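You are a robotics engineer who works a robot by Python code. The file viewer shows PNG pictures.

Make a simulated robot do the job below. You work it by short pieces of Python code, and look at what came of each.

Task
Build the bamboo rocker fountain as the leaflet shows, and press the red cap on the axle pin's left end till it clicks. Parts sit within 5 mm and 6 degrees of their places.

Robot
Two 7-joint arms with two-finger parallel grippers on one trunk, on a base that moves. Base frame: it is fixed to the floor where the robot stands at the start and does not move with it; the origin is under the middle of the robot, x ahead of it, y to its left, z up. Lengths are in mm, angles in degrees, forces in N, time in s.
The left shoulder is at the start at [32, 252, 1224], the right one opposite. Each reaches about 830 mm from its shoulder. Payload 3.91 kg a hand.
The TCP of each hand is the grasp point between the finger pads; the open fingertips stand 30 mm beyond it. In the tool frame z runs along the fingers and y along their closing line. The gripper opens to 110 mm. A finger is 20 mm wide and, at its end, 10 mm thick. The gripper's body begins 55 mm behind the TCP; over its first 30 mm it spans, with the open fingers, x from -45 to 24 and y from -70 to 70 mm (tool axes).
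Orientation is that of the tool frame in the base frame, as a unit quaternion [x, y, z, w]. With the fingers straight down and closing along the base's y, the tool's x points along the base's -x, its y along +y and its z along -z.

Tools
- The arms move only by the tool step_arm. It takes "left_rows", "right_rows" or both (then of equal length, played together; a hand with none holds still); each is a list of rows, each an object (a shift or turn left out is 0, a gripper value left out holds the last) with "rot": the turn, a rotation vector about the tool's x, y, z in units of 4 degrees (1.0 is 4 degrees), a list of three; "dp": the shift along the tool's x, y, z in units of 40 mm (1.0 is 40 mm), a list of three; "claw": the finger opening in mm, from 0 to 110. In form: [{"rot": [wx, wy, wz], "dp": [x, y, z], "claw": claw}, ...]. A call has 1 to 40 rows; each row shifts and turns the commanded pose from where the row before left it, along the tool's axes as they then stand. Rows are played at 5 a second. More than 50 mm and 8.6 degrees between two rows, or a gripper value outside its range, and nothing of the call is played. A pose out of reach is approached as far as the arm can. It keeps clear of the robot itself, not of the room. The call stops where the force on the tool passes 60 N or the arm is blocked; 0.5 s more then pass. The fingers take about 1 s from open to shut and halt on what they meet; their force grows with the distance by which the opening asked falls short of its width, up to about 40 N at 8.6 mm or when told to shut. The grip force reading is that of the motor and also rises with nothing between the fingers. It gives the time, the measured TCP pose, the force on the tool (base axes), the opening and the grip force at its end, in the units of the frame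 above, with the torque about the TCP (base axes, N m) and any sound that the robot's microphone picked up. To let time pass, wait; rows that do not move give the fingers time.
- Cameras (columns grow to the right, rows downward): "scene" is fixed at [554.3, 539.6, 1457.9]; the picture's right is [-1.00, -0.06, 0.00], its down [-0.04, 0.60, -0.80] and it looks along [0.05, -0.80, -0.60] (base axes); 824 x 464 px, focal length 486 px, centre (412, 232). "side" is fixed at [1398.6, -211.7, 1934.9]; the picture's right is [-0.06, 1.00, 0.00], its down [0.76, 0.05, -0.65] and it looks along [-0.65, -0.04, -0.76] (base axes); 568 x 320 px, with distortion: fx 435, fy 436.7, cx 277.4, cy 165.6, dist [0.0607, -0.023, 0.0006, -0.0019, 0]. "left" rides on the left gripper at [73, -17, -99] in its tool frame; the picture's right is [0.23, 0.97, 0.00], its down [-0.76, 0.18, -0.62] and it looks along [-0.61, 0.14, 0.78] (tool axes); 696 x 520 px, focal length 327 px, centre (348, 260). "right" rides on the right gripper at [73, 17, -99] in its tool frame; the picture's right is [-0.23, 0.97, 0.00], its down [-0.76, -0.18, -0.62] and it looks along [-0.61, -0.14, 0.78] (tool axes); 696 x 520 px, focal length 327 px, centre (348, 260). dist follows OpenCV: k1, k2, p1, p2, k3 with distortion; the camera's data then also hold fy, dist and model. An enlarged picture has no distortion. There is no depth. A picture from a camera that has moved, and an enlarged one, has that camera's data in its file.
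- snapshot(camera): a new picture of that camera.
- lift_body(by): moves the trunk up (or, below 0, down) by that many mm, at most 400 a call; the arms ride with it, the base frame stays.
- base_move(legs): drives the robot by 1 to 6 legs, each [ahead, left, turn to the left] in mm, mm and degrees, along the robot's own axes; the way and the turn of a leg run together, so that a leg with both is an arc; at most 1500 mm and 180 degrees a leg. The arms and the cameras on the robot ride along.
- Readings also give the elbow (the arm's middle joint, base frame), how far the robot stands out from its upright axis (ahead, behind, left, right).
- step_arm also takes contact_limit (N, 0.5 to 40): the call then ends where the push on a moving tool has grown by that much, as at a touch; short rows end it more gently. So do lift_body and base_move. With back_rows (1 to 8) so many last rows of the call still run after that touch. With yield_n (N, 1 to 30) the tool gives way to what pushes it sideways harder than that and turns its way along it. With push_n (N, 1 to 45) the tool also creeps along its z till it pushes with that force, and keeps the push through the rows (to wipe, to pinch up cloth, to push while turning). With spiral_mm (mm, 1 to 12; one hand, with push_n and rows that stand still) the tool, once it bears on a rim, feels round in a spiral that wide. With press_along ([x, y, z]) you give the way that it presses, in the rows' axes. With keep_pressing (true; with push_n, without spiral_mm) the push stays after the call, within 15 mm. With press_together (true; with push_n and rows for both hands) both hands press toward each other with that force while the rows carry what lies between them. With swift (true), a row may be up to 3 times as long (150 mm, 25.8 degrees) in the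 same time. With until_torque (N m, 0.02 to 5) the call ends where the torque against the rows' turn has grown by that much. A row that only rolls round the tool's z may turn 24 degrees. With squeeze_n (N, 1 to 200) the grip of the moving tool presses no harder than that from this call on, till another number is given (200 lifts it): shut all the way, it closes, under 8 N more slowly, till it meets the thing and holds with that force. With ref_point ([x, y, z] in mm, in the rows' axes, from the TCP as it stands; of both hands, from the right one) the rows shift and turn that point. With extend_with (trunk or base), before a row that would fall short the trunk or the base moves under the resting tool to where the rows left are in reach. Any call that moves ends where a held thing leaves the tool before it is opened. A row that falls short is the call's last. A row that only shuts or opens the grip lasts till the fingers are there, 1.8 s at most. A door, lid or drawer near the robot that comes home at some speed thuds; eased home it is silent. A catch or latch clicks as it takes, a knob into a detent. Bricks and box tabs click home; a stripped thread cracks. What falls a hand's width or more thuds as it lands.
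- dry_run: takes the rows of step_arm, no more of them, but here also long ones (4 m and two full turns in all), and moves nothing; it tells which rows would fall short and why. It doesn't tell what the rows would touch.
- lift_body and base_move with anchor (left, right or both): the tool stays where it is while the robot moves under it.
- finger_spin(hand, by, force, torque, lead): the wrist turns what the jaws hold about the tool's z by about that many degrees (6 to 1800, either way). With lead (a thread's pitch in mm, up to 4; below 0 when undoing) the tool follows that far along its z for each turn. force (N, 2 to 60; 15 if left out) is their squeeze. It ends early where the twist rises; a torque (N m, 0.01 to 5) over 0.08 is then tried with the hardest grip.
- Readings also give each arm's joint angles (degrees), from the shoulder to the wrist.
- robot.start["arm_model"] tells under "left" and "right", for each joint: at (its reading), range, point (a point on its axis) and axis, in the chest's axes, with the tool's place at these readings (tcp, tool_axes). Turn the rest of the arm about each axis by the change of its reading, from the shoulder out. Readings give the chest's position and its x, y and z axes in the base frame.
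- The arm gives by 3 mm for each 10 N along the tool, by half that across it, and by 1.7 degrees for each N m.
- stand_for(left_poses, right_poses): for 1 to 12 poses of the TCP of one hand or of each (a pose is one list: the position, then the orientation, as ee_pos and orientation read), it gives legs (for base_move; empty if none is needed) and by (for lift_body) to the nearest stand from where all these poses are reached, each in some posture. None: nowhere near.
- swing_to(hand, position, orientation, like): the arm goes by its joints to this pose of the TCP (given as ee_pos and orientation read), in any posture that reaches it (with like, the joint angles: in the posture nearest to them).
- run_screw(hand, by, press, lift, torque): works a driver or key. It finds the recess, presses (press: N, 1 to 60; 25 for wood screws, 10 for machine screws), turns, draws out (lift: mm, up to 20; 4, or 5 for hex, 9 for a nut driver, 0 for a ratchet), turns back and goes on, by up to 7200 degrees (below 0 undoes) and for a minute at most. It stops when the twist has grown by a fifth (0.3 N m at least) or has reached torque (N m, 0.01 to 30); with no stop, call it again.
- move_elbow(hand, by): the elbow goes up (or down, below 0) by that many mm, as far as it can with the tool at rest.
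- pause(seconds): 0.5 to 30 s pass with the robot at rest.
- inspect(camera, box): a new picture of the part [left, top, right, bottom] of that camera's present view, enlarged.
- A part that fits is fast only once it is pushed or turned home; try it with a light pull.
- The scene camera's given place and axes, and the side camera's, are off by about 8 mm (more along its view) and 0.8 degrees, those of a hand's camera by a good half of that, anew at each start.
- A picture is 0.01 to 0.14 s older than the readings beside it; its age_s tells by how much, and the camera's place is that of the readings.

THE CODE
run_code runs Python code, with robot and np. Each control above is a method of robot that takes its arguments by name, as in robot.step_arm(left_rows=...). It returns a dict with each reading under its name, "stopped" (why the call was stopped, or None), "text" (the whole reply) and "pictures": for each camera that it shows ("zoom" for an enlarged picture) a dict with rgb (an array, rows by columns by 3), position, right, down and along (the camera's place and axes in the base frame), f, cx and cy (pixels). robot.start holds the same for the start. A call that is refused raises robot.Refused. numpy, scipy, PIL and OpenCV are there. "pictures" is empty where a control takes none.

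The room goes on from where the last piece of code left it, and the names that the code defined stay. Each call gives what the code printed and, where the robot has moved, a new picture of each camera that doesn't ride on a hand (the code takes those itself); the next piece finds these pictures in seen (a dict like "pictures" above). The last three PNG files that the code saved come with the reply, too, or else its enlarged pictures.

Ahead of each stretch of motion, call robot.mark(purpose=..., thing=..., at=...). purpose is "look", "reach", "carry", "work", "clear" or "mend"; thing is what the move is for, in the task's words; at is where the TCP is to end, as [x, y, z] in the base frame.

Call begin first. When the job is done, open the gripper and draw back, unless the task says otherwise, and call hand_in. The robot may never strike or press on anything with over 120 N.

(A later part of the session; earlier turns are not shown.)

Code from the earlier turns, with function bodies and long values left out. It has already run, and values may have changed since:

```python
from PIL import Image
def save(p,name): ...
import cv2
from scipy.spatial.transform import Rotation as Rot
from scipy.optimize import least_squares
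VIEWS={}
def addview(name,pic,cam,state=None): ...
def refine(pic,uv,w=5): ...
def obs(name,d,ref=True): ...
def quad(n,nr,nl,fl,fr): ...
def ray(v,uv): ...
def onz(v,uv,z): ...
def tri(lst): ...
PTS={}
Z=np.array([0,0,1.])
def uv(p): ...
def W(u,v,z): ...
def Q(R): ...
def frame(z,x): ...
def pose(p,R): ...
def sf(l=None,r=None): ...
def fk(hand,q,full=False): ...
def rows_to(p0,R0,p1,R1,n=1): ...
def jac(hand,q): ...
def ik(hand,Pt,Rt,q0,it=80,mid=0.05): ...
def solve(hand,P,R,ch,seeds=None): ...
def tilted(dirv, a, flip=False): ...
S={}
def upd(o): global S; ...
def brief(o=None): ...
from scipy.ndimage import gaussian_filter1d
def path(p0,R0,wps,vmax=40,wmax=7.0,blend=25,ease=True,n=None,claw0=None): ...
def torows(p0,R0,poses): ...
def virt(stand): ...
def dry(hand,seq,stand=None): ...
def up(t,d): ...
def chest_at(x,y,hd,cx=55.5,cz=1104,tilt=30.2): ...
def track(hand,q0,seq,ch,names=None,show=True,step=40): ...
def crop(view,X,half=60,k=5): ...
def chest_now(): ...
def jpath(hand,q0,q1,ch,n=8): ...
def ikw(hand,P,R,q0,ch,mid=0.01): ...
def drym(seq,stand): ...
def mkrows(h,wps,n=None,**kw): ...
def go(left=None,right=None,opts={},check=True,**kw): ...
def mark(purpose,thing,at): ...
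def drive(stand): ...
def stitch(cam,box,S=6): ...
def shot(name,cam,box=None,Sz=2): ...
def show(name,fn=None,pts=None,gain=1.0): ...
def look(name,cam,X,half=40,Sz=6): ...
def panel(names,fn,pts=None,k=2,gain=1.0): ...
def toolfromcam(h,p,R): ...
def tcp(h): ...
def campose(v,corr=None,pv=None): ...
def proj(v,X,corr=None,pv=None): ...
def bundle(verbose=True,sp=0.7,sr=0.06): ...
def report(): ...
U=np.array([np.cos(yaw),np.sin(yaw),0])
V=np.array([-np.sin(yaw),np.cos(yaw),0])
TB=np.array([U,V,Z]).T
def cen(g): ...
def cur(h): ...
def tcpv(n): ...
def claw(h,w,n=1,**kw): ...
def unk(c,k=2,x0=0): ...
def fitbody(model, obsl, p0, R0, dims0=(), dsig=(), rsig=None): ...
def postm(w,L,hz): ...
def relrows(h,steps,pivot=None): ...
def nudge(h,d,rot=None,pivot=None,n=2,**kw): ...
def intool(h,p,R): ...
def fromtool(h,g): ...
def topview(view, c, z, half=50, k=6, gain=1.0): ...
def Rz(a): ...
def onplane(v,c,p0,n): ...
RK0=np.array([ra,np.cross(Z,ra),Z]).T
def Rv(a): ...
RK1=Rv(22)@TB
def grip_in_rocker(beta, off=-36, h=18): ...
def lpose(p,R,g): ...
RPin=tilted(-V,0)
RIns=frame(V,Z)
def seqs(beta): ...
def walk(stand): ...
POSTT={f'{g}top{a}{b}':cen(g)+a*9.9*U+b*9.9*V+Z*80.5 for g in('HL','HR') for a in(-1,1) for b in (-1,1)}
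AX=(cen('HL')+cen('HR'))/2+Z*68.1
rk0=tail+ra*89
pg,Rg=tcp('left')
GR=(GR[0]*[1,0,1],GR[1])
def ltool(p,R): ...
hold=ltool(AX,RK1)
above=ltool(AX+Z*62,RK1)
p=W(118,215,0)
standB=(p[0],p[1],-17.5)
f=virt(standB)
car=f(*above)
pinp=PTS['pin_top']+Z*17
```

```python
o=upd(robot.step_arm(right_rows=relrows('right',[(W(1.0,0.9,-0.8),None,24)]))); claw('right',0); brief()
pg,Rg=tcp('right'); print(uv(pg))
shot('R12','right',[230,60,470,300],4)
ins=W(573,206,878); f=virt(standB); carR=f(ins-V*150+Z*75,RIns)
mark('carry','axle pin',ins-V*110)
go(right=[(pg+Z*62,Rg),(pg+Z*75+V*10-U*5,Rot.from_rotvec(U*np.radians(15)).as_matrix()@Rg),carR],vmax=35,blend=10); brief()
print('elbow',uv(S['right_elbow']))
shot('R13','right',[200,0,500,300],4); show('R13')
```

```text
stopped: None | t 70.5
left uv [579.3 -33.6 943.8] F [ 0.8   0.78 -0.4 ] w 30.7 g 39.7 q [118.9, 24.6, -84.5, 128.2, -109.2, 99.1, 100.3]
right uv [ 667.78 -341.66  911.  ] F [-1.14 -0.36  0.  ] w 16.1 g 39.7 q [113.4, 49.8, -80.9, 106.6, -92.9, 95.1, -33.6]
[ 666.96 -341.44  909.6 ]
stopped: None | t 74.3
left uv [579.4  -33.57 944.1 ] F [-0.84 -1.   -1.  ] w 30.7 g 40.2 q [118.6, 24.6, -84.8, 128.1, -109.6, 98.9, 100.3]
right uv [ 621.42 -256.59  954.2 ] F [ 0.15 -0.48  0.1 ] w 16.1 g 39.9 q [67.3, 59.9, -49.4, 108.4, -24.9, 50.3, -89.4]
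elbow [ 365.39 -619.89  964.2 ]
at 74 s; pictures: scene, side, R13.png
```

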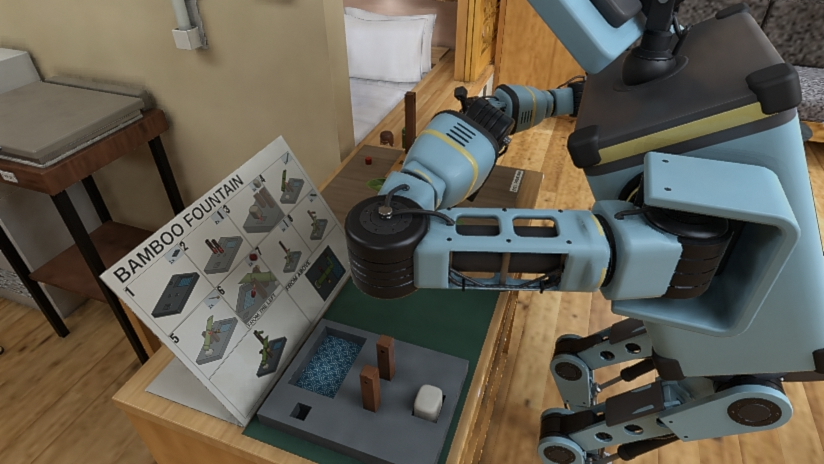

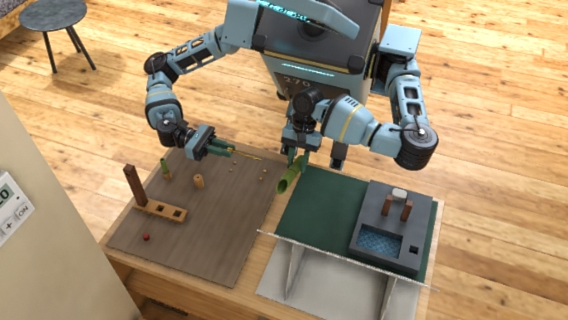

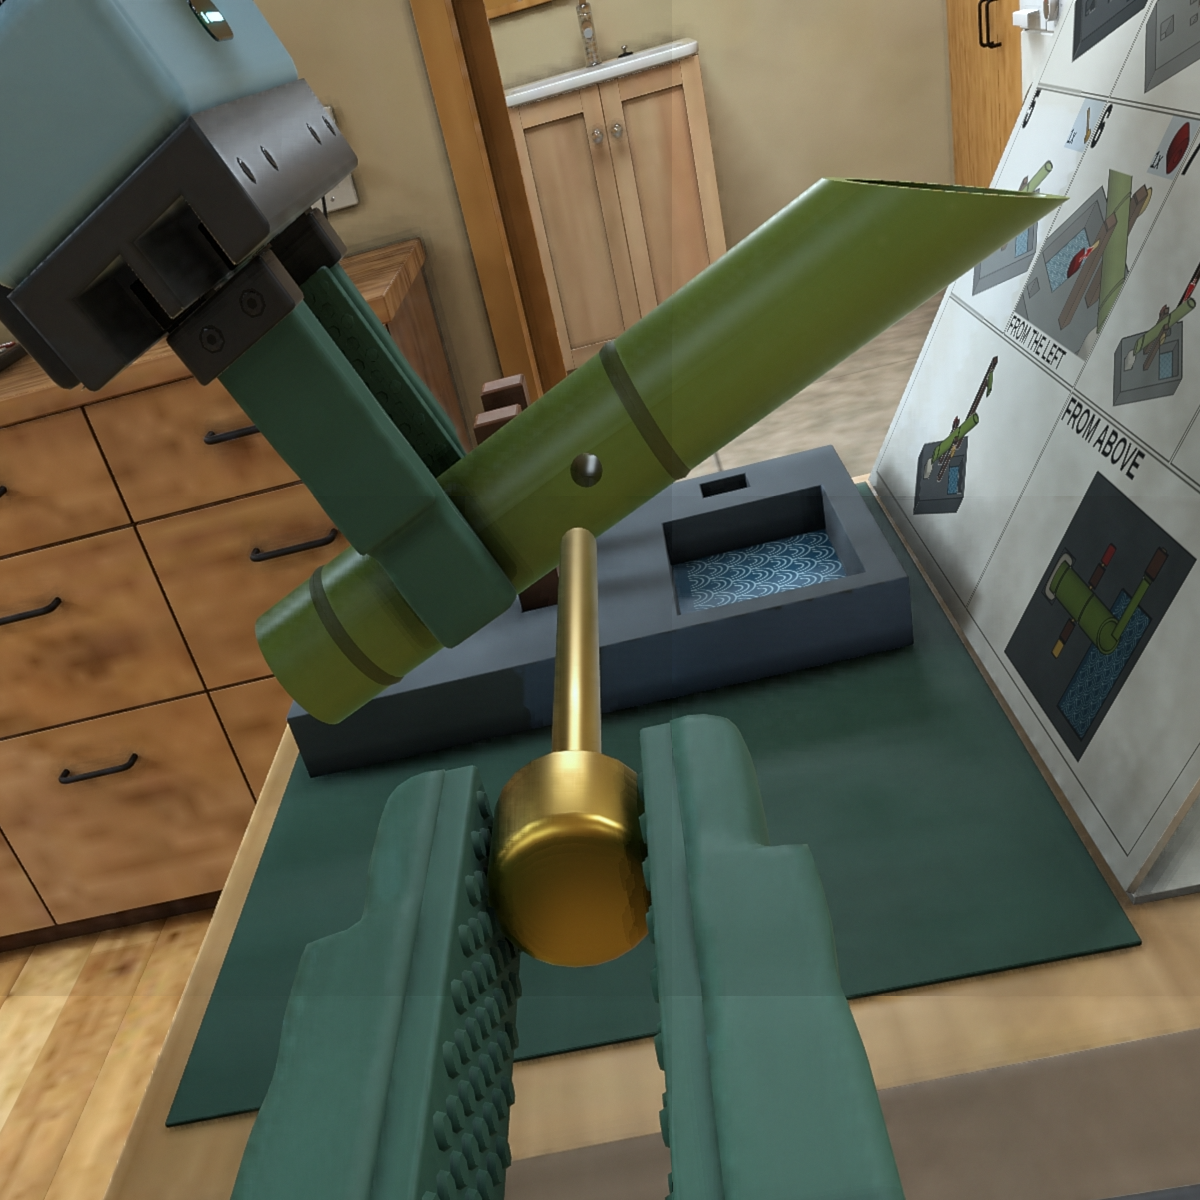

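```python
mark('carry','bamboo rocker',above[0])
walk(standB); brief()
rp,rR=fromtool('left',GR); print('rocker axle',uv(rp),'err',uv(rp-AX)); print('elbows',uv(S['left_elbow']),uv(S['right_elbow']))
shot('R14','right',[200,0,500,300],4); show('R14',pts={**PTS,**POSTT,'h':rp-rR[:,1]*15.7})
shot('L4','left',[100,0,600,350],3); show('L4',pts={**PTS,**POSTT,'h':rp-rR[:,1]*15.7,'h2':rp+rR[:,1]*15.7})
```

```text
stand [176.6, 179.5, -17.3] wanted [177.43 169.32 -17.5 ] None
stopped: None | t 77.5
left uv [530.22 281.91 944.6 ] F [0.26 0.5  0.2 ] w 30.7 g 39.9 q [118.6, 24.6, -84.8, 128.1, -109.6, 98.9, 100.3]
right uv [571.72  59.88 953.6 ] F [-0.48 -0.15  0.  ] w 16.1 g 39.5 q [67.4, 60.0, -49.4, 108.5, -25.0, 50.3, -89.4]
rocker axle [573.88 281.14 939.91] err [ 0.88  3.95 62.06]
elbows [ 501.24  584.28 1095.6 ] [ 312.78 -305.5   963.8 ]
at 78 s; pictures: scene, side, R14.png, L4.png
```

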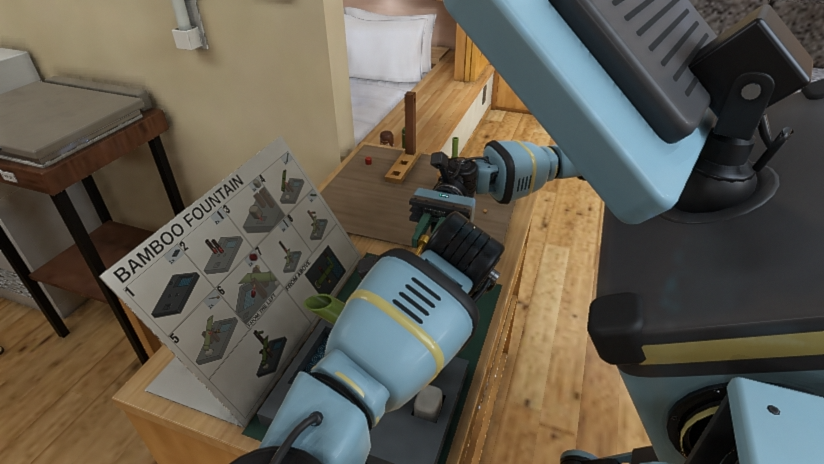

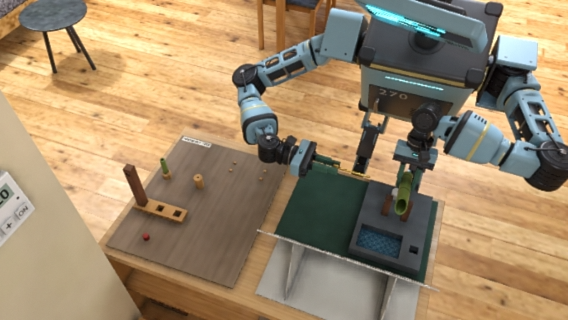

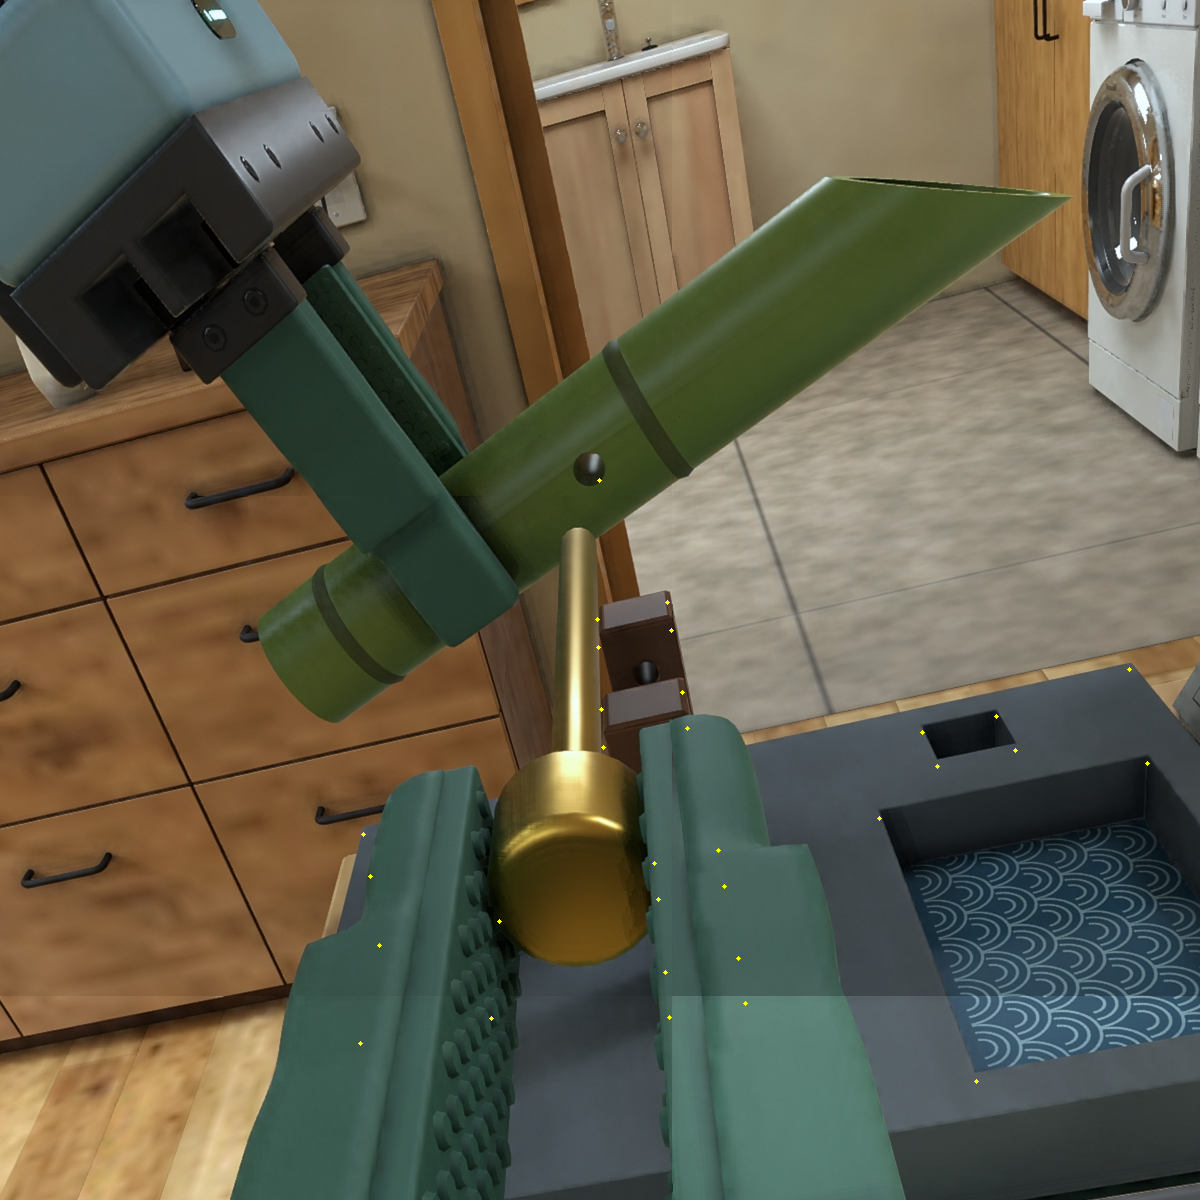

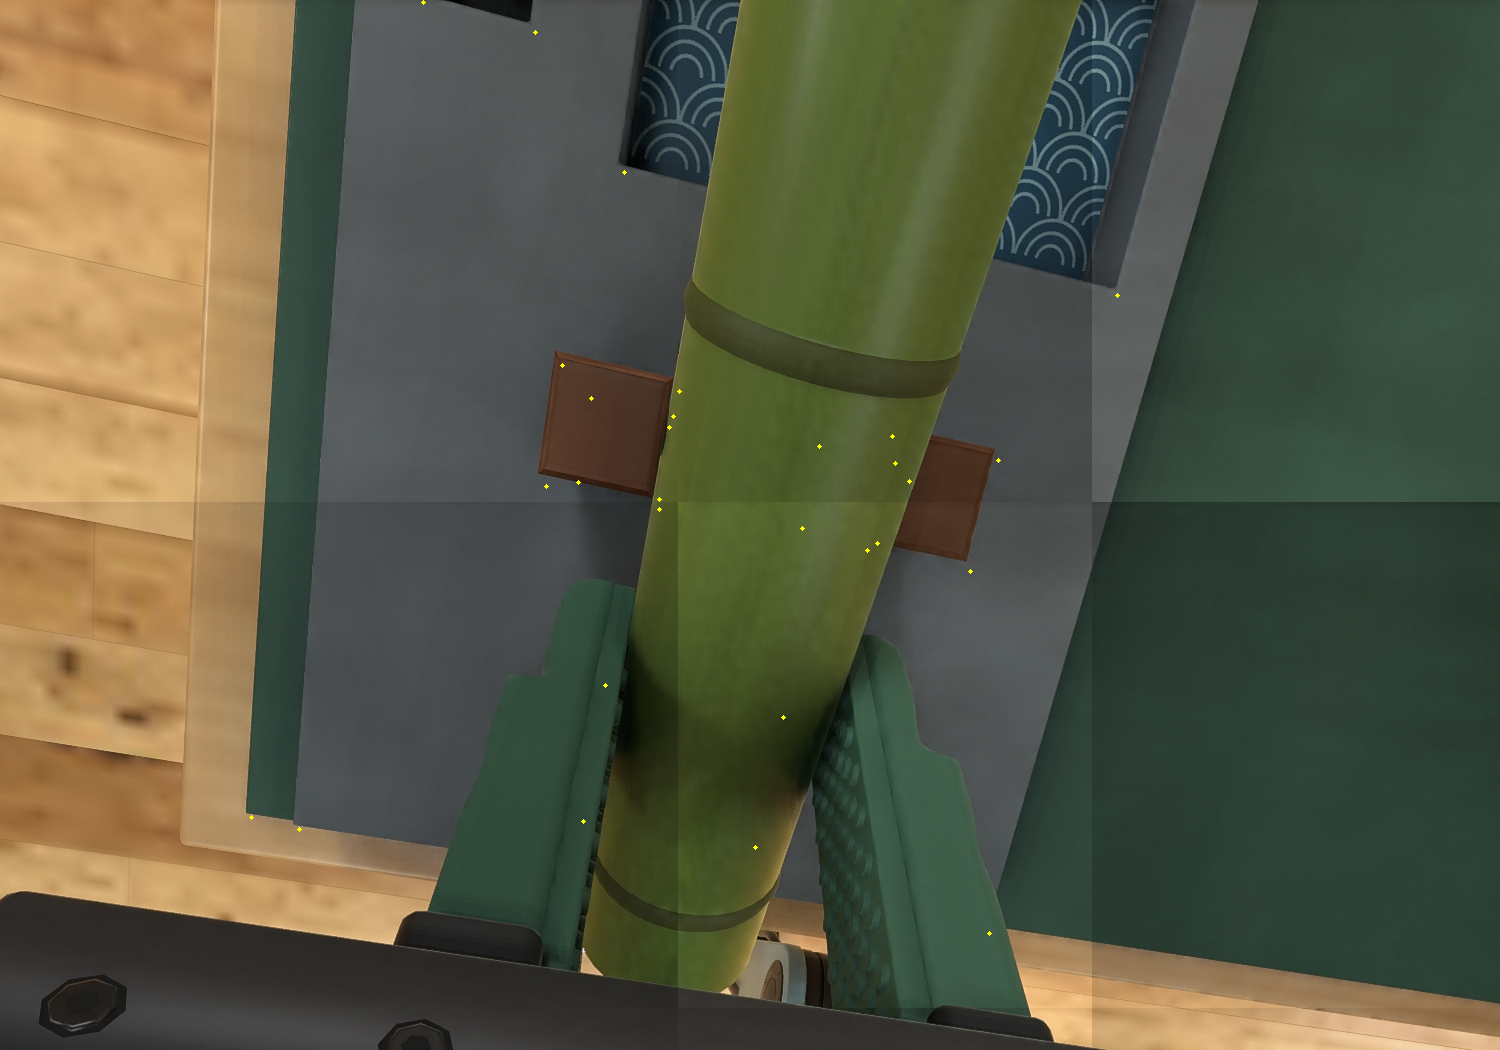

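```python
obs('R14',{'HT_nl':(922,726),'HT_fl':(999,711),'HT_fr':(1015,742),'HT_nr':(937,758),'P_nl':(879,810),'P_fl':(1148,756),'P_nr':(976,1071),'B_fl':(1131,663)})
obs('L4',{'P_nl':(620,163),'P_nr':(1114,287),'HT_nr':(531,22),'M_nl':(247,812),'B_nl':(294,823)})
def pnp(n,extra=None,sp=1.2,sr=0.1,verbose=True):
    v=VIEWS[n]; ks=[k for k in v['obs'] if k in PTS]
    X=np.array([PTS[k] for k in ks]); c=np.array([v['obs'][k] for k in ks])
    f=lambda x:np.concatenate([((proj(v,X,None,x)-c)/0.8).ravel(),x/np.array([sp]*3+[sr]*3)])
    s=least_squares(f,np.zeros(6),loss='soft_l1',f_scale=2); v['pv']=s.x
    if verbose: print(n,'pv',s.x,'res px',np.abs(proj(v,X)-c).max(0).round(1))
pnp('R14');pnp('L4')
pr,Rr_=tcpv('R14')
look('d2','side',pr+V*75,(40,20)); panel(['d2'],'a.png',[pr+Rr_[:,2]*d for d in (15,30,120,125,130)],k=4)
```

```text
R14 pv [ 0.23  2.33  0.06 -0.   -0.04 -0.03] res px [2.8 2.1]
L4 pv [ 0.87  1.29  1.07 -0.05  0.04 -0.01] res px [0.4 0.9]
panel widths [1920]
at 78 s; pictures: a.png
```

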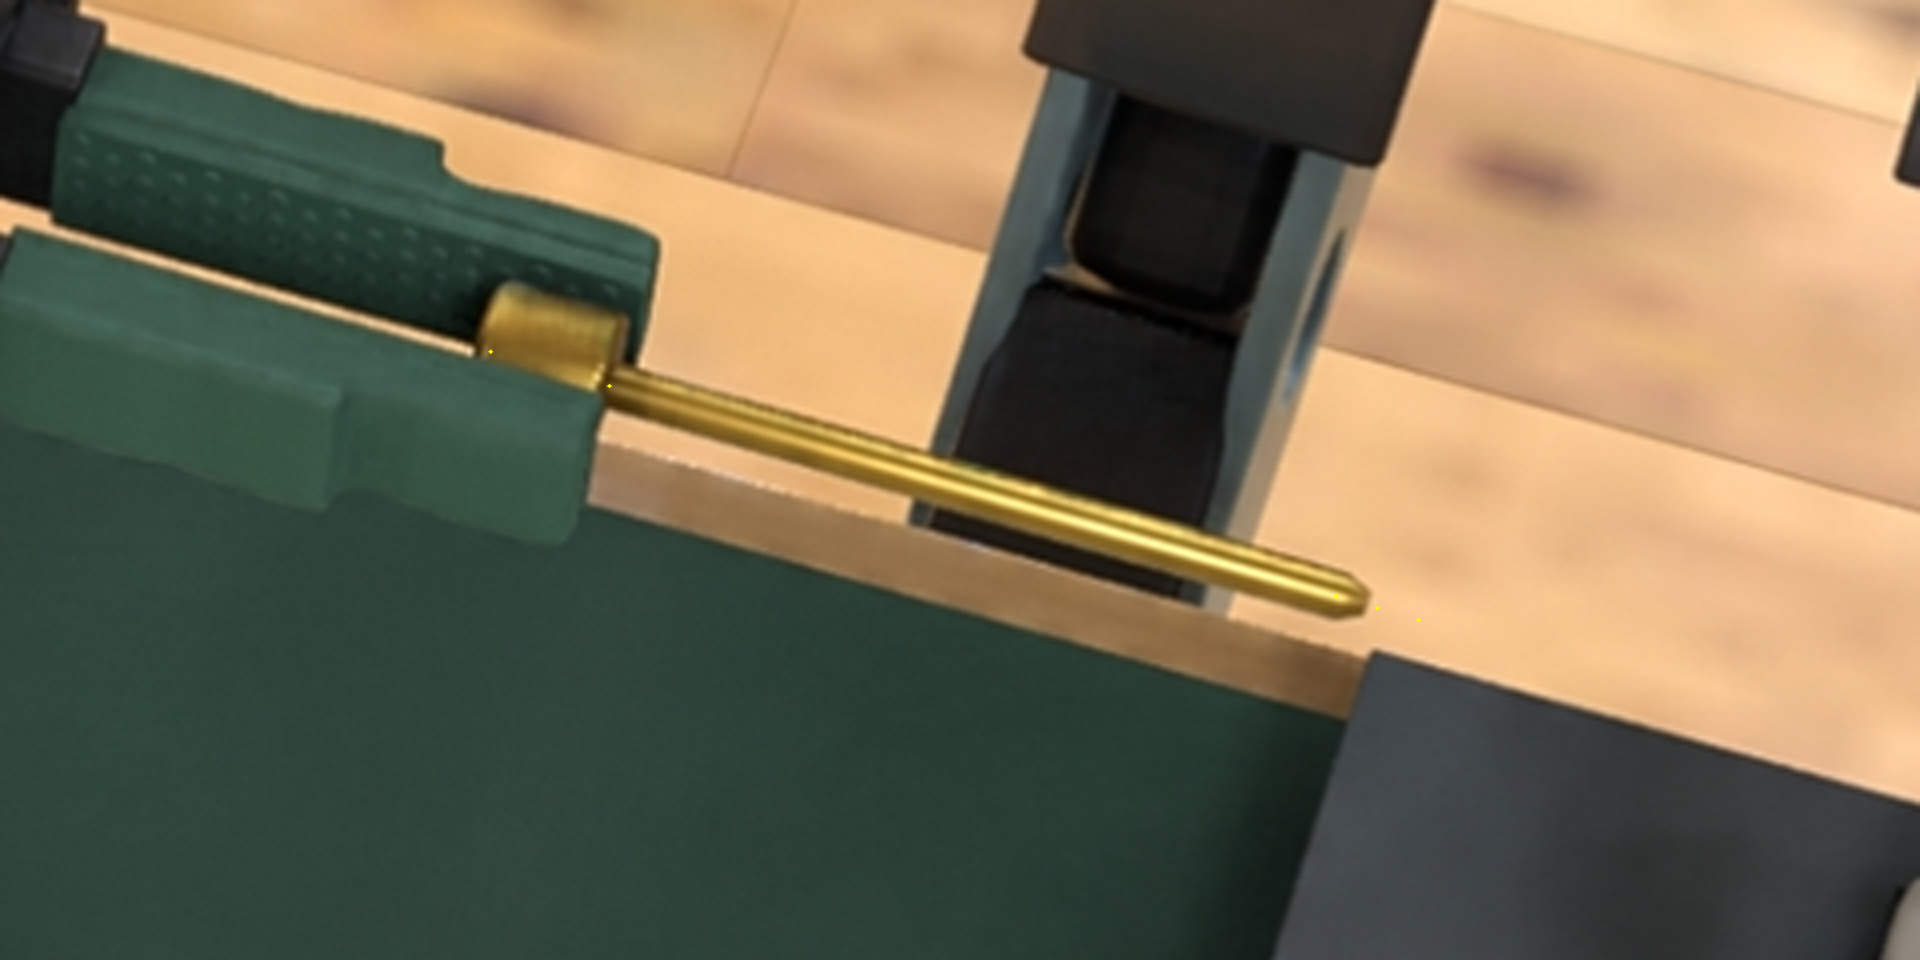

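```python
VIEWS['dPin']=VIEWS.pop('d2')
off=tcpv('R14')[0]-tcp('right')[0]; print(uv(off))
pre=AX-V*(39+12+124)
mark('carry','axle pin',pre)
go(right=[(pre-off*0.5,RIns)],vmax=25); brief(); print('elbow',uv(S['right_elbow']))
rp,rR=fromtool('left',GR)
shot('R15','right',[200,0,540,300],4); show('R15',pts={**PTS,**POSTT,'h':AX-V*39})
```

```text
[-0.31 -1.42 -1.85]
stopped: None | t 79.0
left uv [531.2  280.13 944.4 ] F [ 0.39  0.44 -0.7 ] w 30.7 g 40.0 q [118.6, 24.6, -84.8, 128.1, -109.6, 98.9, 100.3]
right uv [573.03 103.09 877.7 ] F [ 0.38 -0.2  -0.3 ] w 16.1 g 39.8 q [62.7, 50.6, -53.1, 102.6, -30.7, 48.1, -95.4]
elbow [ 328.09 -273.69  919.  ]
at 79 s; pictures: scene, side, R15.png
```

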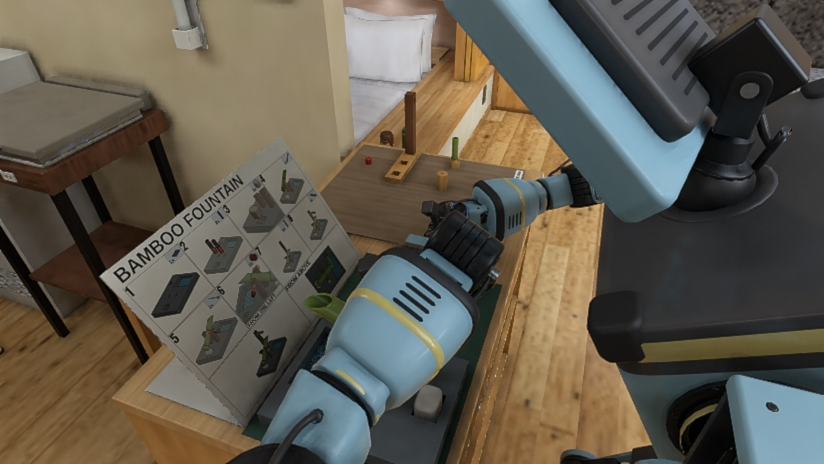

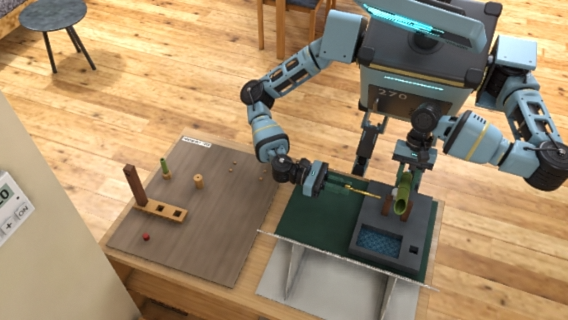

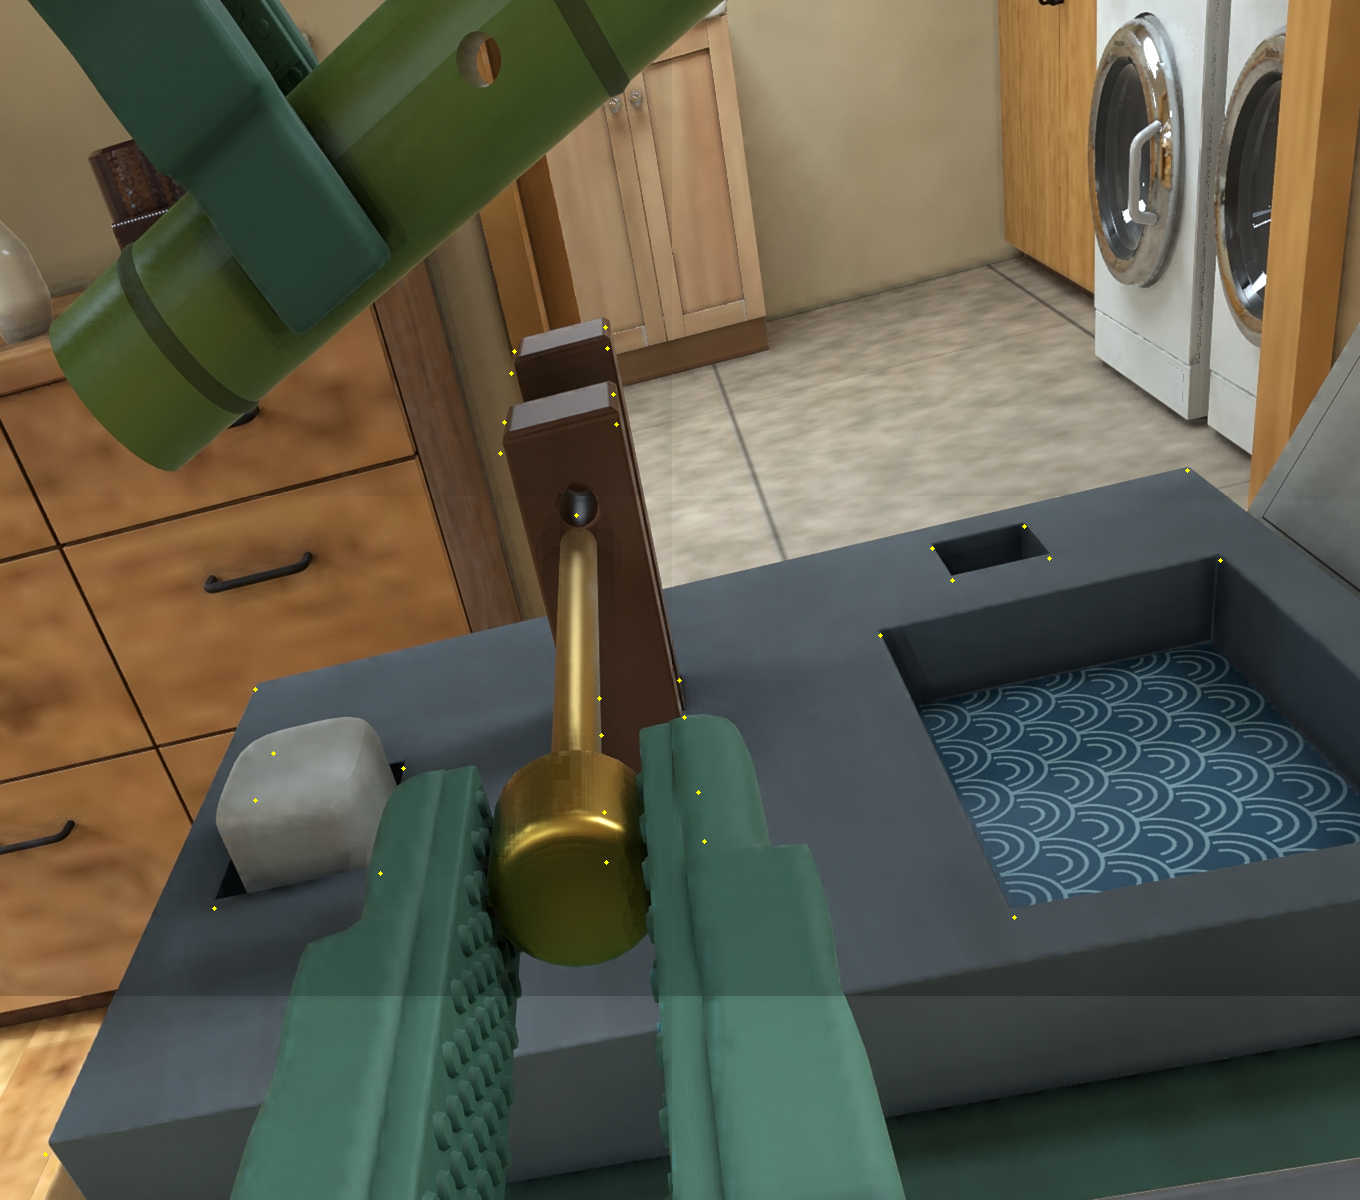

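```python
obs('R15',{'HT_nl':(932,543),'HT_fl':(1026,522),'HT_fr':(1051,553),'HT_nr':(953,574),'P_nl':(880,630),'P_fl':(1221,555),'P_nr':(1012,908),'B_fl':(1189,468),'B_nl':(257,683),'S_nr':(215,899),'S_fl':(405,762),'B_nr':(49,1142)})
shot('L5','left',[100,0,600,350],3)
obs('L5',{k:proj('L5',PTS[k],None,VIEWS['L4']['pv']) for k in ['P_nl','P_nr','HT_nr','M_nl','B_nl']},ref=False)
for k in VIEWS['L5']['obs']:
    g=cv2.cvtColor(VIEWS['L5']['pic']['rgb'],cv2.COLOR_RGB2GRAY).astype(np.float32); c=np.array([[VIEWS['L5']['obs'][k]]],np.float32); c0=c.copy()
    cv2.cornerSubPix(g,c,(9,9),(-1,-1),(3,40,0.01)); print(k,c0[0,0],c[0,0]); VIEWS['L5']['obs'][k]=c[0,0]
bundle(sp=1.2)
AX=(cen('HL')+cen('HR'))/2+Z*68.1
hL=onplane('sP',unk((461,790.5)),cen('HL')+V*9.9,V); hR=onplane('sP',unk((655.5,415.5)),cen('HR')+V*9.9,V); print('post holes',uv(hL),uv(hR),uv(AX))
shot('Rh','right',[300,0,340,30],6); shot('Rp','right',[325,110,365,150],6)
for n in('Rh','Rp'): VIEWS[n]['pv']=VIEWS['R15']['pv']
panel(['Rh','Rp'],'a.png',[AX-V*39],k=4,gain=1.5)
```

```text
P_nl [620.12 161.87] [613.54 163.72]
P_nr [1116.32  287.24] [1108.67  287.69]
HT_nr [530.94  20.51] [522.21  21.94]
M_nl [246.64 810.4 ] [240.69 812.25]
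B_nl [294.27 822.73] [286.78 821.1 ]
scene [-0.38 -3.03  2.67 -0.34  0.55  0.94]
side [-1.28  0.69  8.37 -0.25 -0.19  0.15]
left [ 2.92 -3.39 -7.88 -0.14 -0.05  0.22]
right [ 1.04  0.71  4.83 -0.29  0.31  0.15]
SB rms 0.52 worst P_fr 1.0 
ST rms 0.63 worst P2_nl 1.1 
DB rms 0.51 worst HT_fl 1.4 
DT rms 0.92 worst T_nr 2.2 
L0 rms 0.45 worst HT_fl 0.9 [ 0.29  0.31 -0.55 -0.01 -0.01  0.02]
R0 rms 0.92 worst T_nr 1.5 [ 0.59  0.3  -0.08  0.02 -0.04  0.09]
R1 rms 0.43 worst pinhold 0.5 [ 0.64  1.27  0.58 -0.03  0.02  0.03]
R2 rms 0.72 worst T_fr 1.5 [-0.27 -1.75  0.15  0.05  0.07  0.07]
R3 rms 0.28 worst cap_top 0.5 [ 0.19 -0.02  0.28  0.03 -0.01 -0.04]
R4 rms 0.67 worst P_fr 1.3 [ 0.27 -0.41 -0.82 -0.04  0.03 -0.03]
R5 rms 0.2 worst P2_fr 0.2 [-0.02  0.23  0.36  0.   -0.   -0.  ]
R6 rms 0.55 worst B_fl 0.7 [ 1.42  0.45 -0.51 -0.06 -0.01 -0.03]
R9 rms 0.34 worst Lb_nl 0.5 [ 0.24 -0.53 -0.27  0.01 -0.01 -0.  ]
L1 rms 0.81 worst P_fl 1.4 [ 0.59  0.61 -1.56  0.   -0.01  0.  ]
R10 rms 0.6 worst Lb_fl 0.9 [-0.2  -0.31  0.26  0.    0.    0.02]
R14 rms 0.88 worst HT_fl 2.0 [ 0.15  1.52  0.24 -0.01 -0.01 -0.  ]
L4 rms 0.56 worst P_nl 0.7 [-0.01  0.87  0.28 -0.02  0.01 -0.  ]
R15 rms 0.74 worst P_fl 1.7 [ 0.18  0.86 -0.28 -0.    0.01 -0.07]
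L5 rms 0.91 worst P_nl 1.3 [ 1.79  0.88  0.09  0.01  0.02 -0.01]
finger mm [[-0.0, -0.6], [0.6, 0.4], [-1.2, -0.4], [0.9, -0.4], [0.3, -0.1], [-1.2, -0.6], [0.2, 0.6], [-0.3, -0.6], [0.3, 0.2], [-0.6, -0.4], [-0.7, 0.2], [-0.3, -1.0], [-0.6, 0.1], [0.3, -0.2], [-0.4, -0.7], [-0.6, 0.2], [0.8, -0.1]]
post holes [573.4  316.91 878.35] [573.47 258.92 878.13] [573.34 278.01 878.16]
panel widths [960, 960]
at 79 s; pictures: a.png
```

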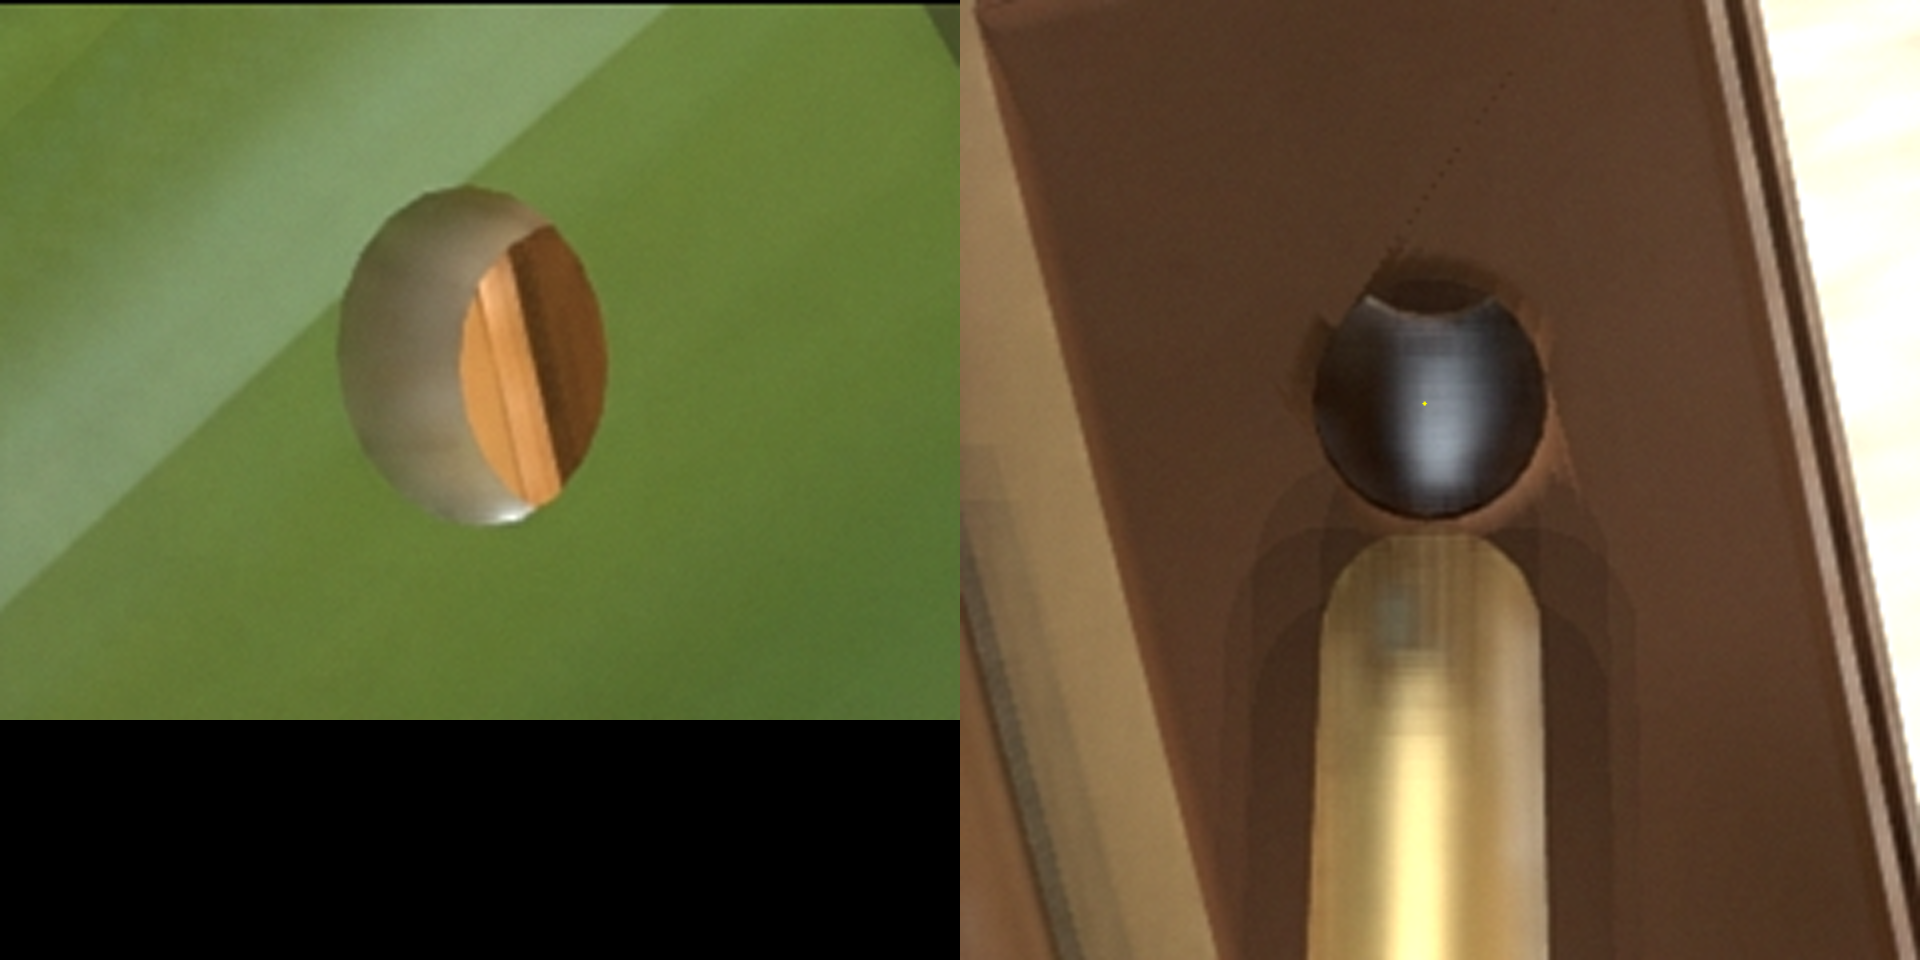

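```python
from scipy.ndimage import map_coordinates, gaussian_filter
def smooth(v):
    if 'sm' not in v: v['sm']=gaussian_filter(v['pic']['rgb'].astype(np.float32),(0.8,0.8,0))
    return v['sm']
def edgefind(v,c,nrm,rad):
    im=smooth(v); t=np.arange(-rad,rad+.01,0.25)
    P=c[:,None,:]+nrm[:,None,:]*t[None,:,None]
    val=np.stack([map_coordinates(im[...,k],[P[...,1],P[...,0]],order=1,mode='nearest') for k in range(3)],-1)
    g=np.linalg.norm(np.gradient(val,axis=1),axis=-1)*4
    g=gaussian_filter1d(g,2,axis=1)
    i=(g*np.exp(-(t/rad)**2*0.7)).argmax(1); ok=(i>1)&(i<len(t)-2)&(g[np.arange(len(c)),i]>2.0)
    H,Wd=im.shape[:2]; ok&=(c[:,0]>rad+4)&(c[:,0]<Wd-rad-4)&(c[:,1]>rad+4)&(c[:,1]<H-rad-4)
    return c+nrm*t[i][:,None],ok
def silh(cam,p,ax,r,xs,side):
    d=cam-p; d=d-ax*(d@ax); D=np.linalg.norm(d); e1=d/D; e2=np.cross(ax,e1); ca=r/D
    return p+np.outer(xs,ax)+r*(e1*ca+side*e2*np.sqrt(1-ca*ca))
def arc(cam,p,ax,r,x,angs):
    d=cam-p; d=d-ax*(d@ax); e1=d/np.linalg.norm(d); e2=np.cross(ax,e1); a=np.radians(angs)
    return p+ax*x+r*(np.outer(np.cos(a),e1)+np.outer(np.sin(a),e2))
def icp(curves,x0,prior,rads=(10,5,3),draw=None,k=1):
    # curves(x) -> list of (view, Nx3 points, sigma px)
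    x=np.array(x0,float)
    for rad in rads:
        T=[]
        for vn,X,sg in curves(x):
            v=VIEWS[vn]; c=proj(v,X); t=np.gradient(c,axis=0); t/=np.linalg.norm(t,axis=1)[:,None]; nrm=np.stack([-t[:,1],t[:,0]],1)
            tg,ok=edgefind(v,c,nrm,rad*v.get('radk',1)); T.append((tg,nrm,ok))
        def res(x):
            return np.concatenate([(((proj(vn,X)-tg)*nrm).sum(1)/sg)[ok] for (vn,X,sg),(tg,nrm,ok) in zip(curves(x),T)]+[prior(x)])
        s=least_squares(res,x,loss='cauchy',f_scale=1.5); x=s.x
    rep={}
    for (vn,X,sg),(tg,nrm,ok) in zip(curves(x),T):
        e=((proj(vn,X)-tg)*nrm).sum(1)[ok]; rep.setdefault(vn,[]).append(round(float(np.median(e)),1) if len(e) else None)
    print('median px by curve',rep)
    if draw:
        ims=[]
        for vn in draw:
            v=VIEWS[vn]; im=cv2.resize(v['pic']['rgb'],None,fx=k,fy=k,interpolation=cv2.INTER_CUBIC); al=[]
            for (n_,X,sg) in curves(x):
                if n_==vn:
                    for c in (proj(v,X)+.5)*k-.5:
                        if abs(c).max()<9000: cv2.circle(im,(int(c[0]*16),int(c[1]*16)),16,(255,0,255),-1,cv2.LINE_AA,4); al.append(c)
            al=np.array(al); lo=np.maximum(al.min(0)-30,0).astype(int); hi=(al.max(0)+30).astype(int); ims.append(im[lo[1]:hi[1],lo[0]:hi[0]])
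        H=max(i.shape[0] for i in ims); Image.fromarray(np.hstack([np.pad(i,((0,H-i.shape[0]),(0,0),(0,0))) for i in ims])).save('fit.png')
    return x
def posex(x,p0,R0): return p0+TB@x[:3],Rot.from_rotvec(TB@np.radians(x[3:6])).as_matrix()@R0
rp,rR=fromtool('left',GR); o_=tcpv('L5')[0]-tcp('left')[0]; rp=rp+o_
look('dR','side',rp,45); VIEWS['dR']['radk']=0.5
hc=onplane('R15',(479,59),rp-V*15.7,V); print('hole by R15',uv(hc),'pred',uv(rp-rR[:,1]*15.7))
# ring places along the axis
def alongaxis(v,c,p,ax):
    q,d=ray(v,c); n=np.cross(d,np.cross(ax,d)); return ((q-p)@n)/(ax@n)
print([round(alongaxis('L5',c,rp,rR[:,0]),1) for c in [(693,279),(687,321),(960,350),(947,392),(598,862),(777,880)]])
rp=hc+rR[:,1]*15.7
def rcurves(x,p0=rp,R0=rR):
    p,R=posex(x,p0,R0); r,rh,x1,x2=x[6:10]; ax=R[:,0]; out=[]
    cR=campose(VIEWS['R15'])[1]; cL=campose(VIEWS['L5'])[1]; cD=campose(VIEWS['dR'])[1]
    for sd in (1,-1):
        out.append(('R15',silh(cR,p,ax,r,np.r_[np.linspace(-66,-54,8),np.linspace(-22,10,16),np.linspace(22,40,8)],sd),1))
        out.append(('L5',silh(cL,p,ax,r,np.r_[np.linspace(-22,-6,10),np.linspace(6,10,3),np.linspace(21,50,16)],sd),1))
        out.append(('dR',silh(cD,p,ax,r,np.linspace(22,75,20),sd),0.7))
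    for xx in (x1,x2):
        out.append(('L5',arc(cL,p,ax,r,xx,np.linspace(-60,60,15)),1.5)); out.append(('R15',arc(cR,p,ax,r,xx,np.linspace(-60,60,15)),1.5))
    for sgn,a in ((-1,np.linspace(0,350,36)),(1,np.linspace(145,240,12))):
        a=np.radians(a); zz=rh*np.sin(a); out.append(('Rh',p+np.stack([rh*np.cos(a),sgn*np.sqrt(r*r-zz*zz),zz],1)@R.T,0.7))
    return out
xr=icp(rcurves,[0,0,0,0,0,0,15.7,3.5,13.5,17.8],lambda x:np.r_[x[:3]/5,x[3:6]/5,(x[6:]-[15.7,3.5,13.5,17.8])/2],rads=(14,8,4,3),draw=['R15','L5','Rh'])
rp1,rR1=posex(xr,rp,rR); print(xr); print('axle',uv(rp1),'err',uv(rp1-AX),'bore dir',(uv(rR1[:,1])*57.3),'rot err',uv(Rot.from_matrix(rR1@RK1.T).as_rotvec(degrees=True)))
```

```text
hole by R15 [572.5  263.63 940.86] pred [573.25 263.63 940.27]
[np.float64(16.9), np.float64(12.3), np.float64(17.2), np.float64(12.4), np.float64(-76.9), np.float64(-70.3)]
median px by curve {'R15': [0.8, -0.7, 0.8, 0.8], 'L5': [-0.3, 0.3, -0.3, -0.3], 'dR': [0.2, 0.0], 'Rh': [-0.0, 0.1]}
[ 0.2  -0.06 -0.61 -2.19  0.01 -1.06 16.03  3.55 13.78 17.76]
axle [572.83 279.27 940.18] err [-0.5   1.25 62.01] bore dir [ 1.54 57.23 -2.45] rot err [-2.46 -0.19 -1.53]
at 79 s; pictures: fit.png
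```

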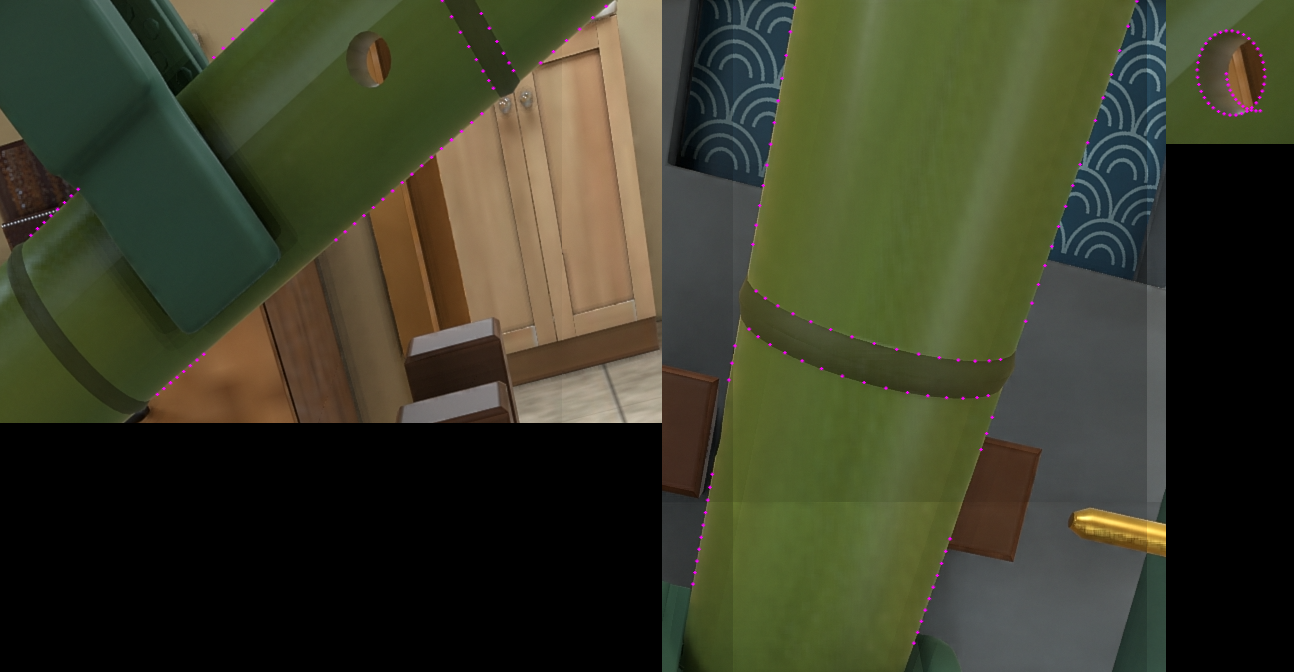

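```python
def rcurves2(x):
    out=rcurves(x)[:-1]; p,R=posex(x,rp,rR); r,rh=x[6:8]
    a=np.radians(np.linspace(95,215,20)); zz=rh*np.sin(a); out.append(('Rh',p+np.stack([rh*np.cos(a),np.sqrt(r*r-zz*zz),zz],1)@R.T,0.5)); return out
xr=icp(rcurves2,xr,lambda x:np.r_[x[:3]/5,x[3:6]/5,(x[6:]-[15.7,3.5,13.5,17.8])/2],rads=(4,3),draw=['Rh'],k=5)
rp1,rR1=posex(xr,rp,rR); print(xr); print('err',uv(rp1-AX),'bore dir',(uv(rR1[:,1])*57.3))
print('stone top',uv(tri([('R15',(300,742)),('L1',(1025,100))])))
RK1=Rv(21)@TB
rot=Rot.from_matrix(RK1@rR1.T).as_rotvec(degrees=True); d=AX-rp1; dl=d*[1,1,0]
pl,Rl=tcpv('L5'); GR=(Rl.T@(rp1-pl),Rl.T@rR1); print(GR[0])
steps=[(dl*.4-Z*4,rot*.4),(dl*.6-Z*10,rot*.6),(-Z*12,),(-Z*12,),(-Z*10,),(-Z*7,),(-Z*4,),(Z*(d[2]+59),)]
mark('carry','bamboo rocker',tcp('left')[0]+d)
o=upd(robot.step_arm(left_rows=relrows('left',steps,pivot=rp1-(pl-tcp('left')[0])),contact_limit=6)); brief()
shot('R16','right',[200,0,540,300],4); show('R16',pts={**PTS,**POSTT,'h':AX-V*39})
shot('L6','left',[0,0,696,350],2.5); show('L6',pts={**PTS})
```

```text
median px by curve {'R15': [1.3, -0.3, 1.3, 1.0], 'L5': [-0.3, 0.3, -0.3, -0.3], 'dR': [0.2, 0.0], 'Rh': [-0.0, 0.0]}
[ 0.25 -0.08 -0.76 -2.77  0.09 -1.28 16.04  3.54 13.73 17.73]
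err [-0.46  1.23 61.86] bore dir [ 1.75 57.19 -3.03]
stone top [497.59 273.35 833.11]
[37.85  0.09 19.98]
stopped: None | t 82.1
left uv [530.11 276.95 882.8 ] F [-1.09 -0.87 -1.3 ] w 30.7 g 39.4 q [116.6, 22.4, -94.2, 125.7, -115.1, 95.2, 103.3]
right uv [573.09 103.22 878.9 ] F [-0.52  0.99 -0.3 ] w 16.1 g 40.1 q [63.0, 50.7, -53.1, 102.8, -30.7, 48.0, -95.2]
at 82 s; pictures: scene, side, fit.png, R16.png, L6.png
```

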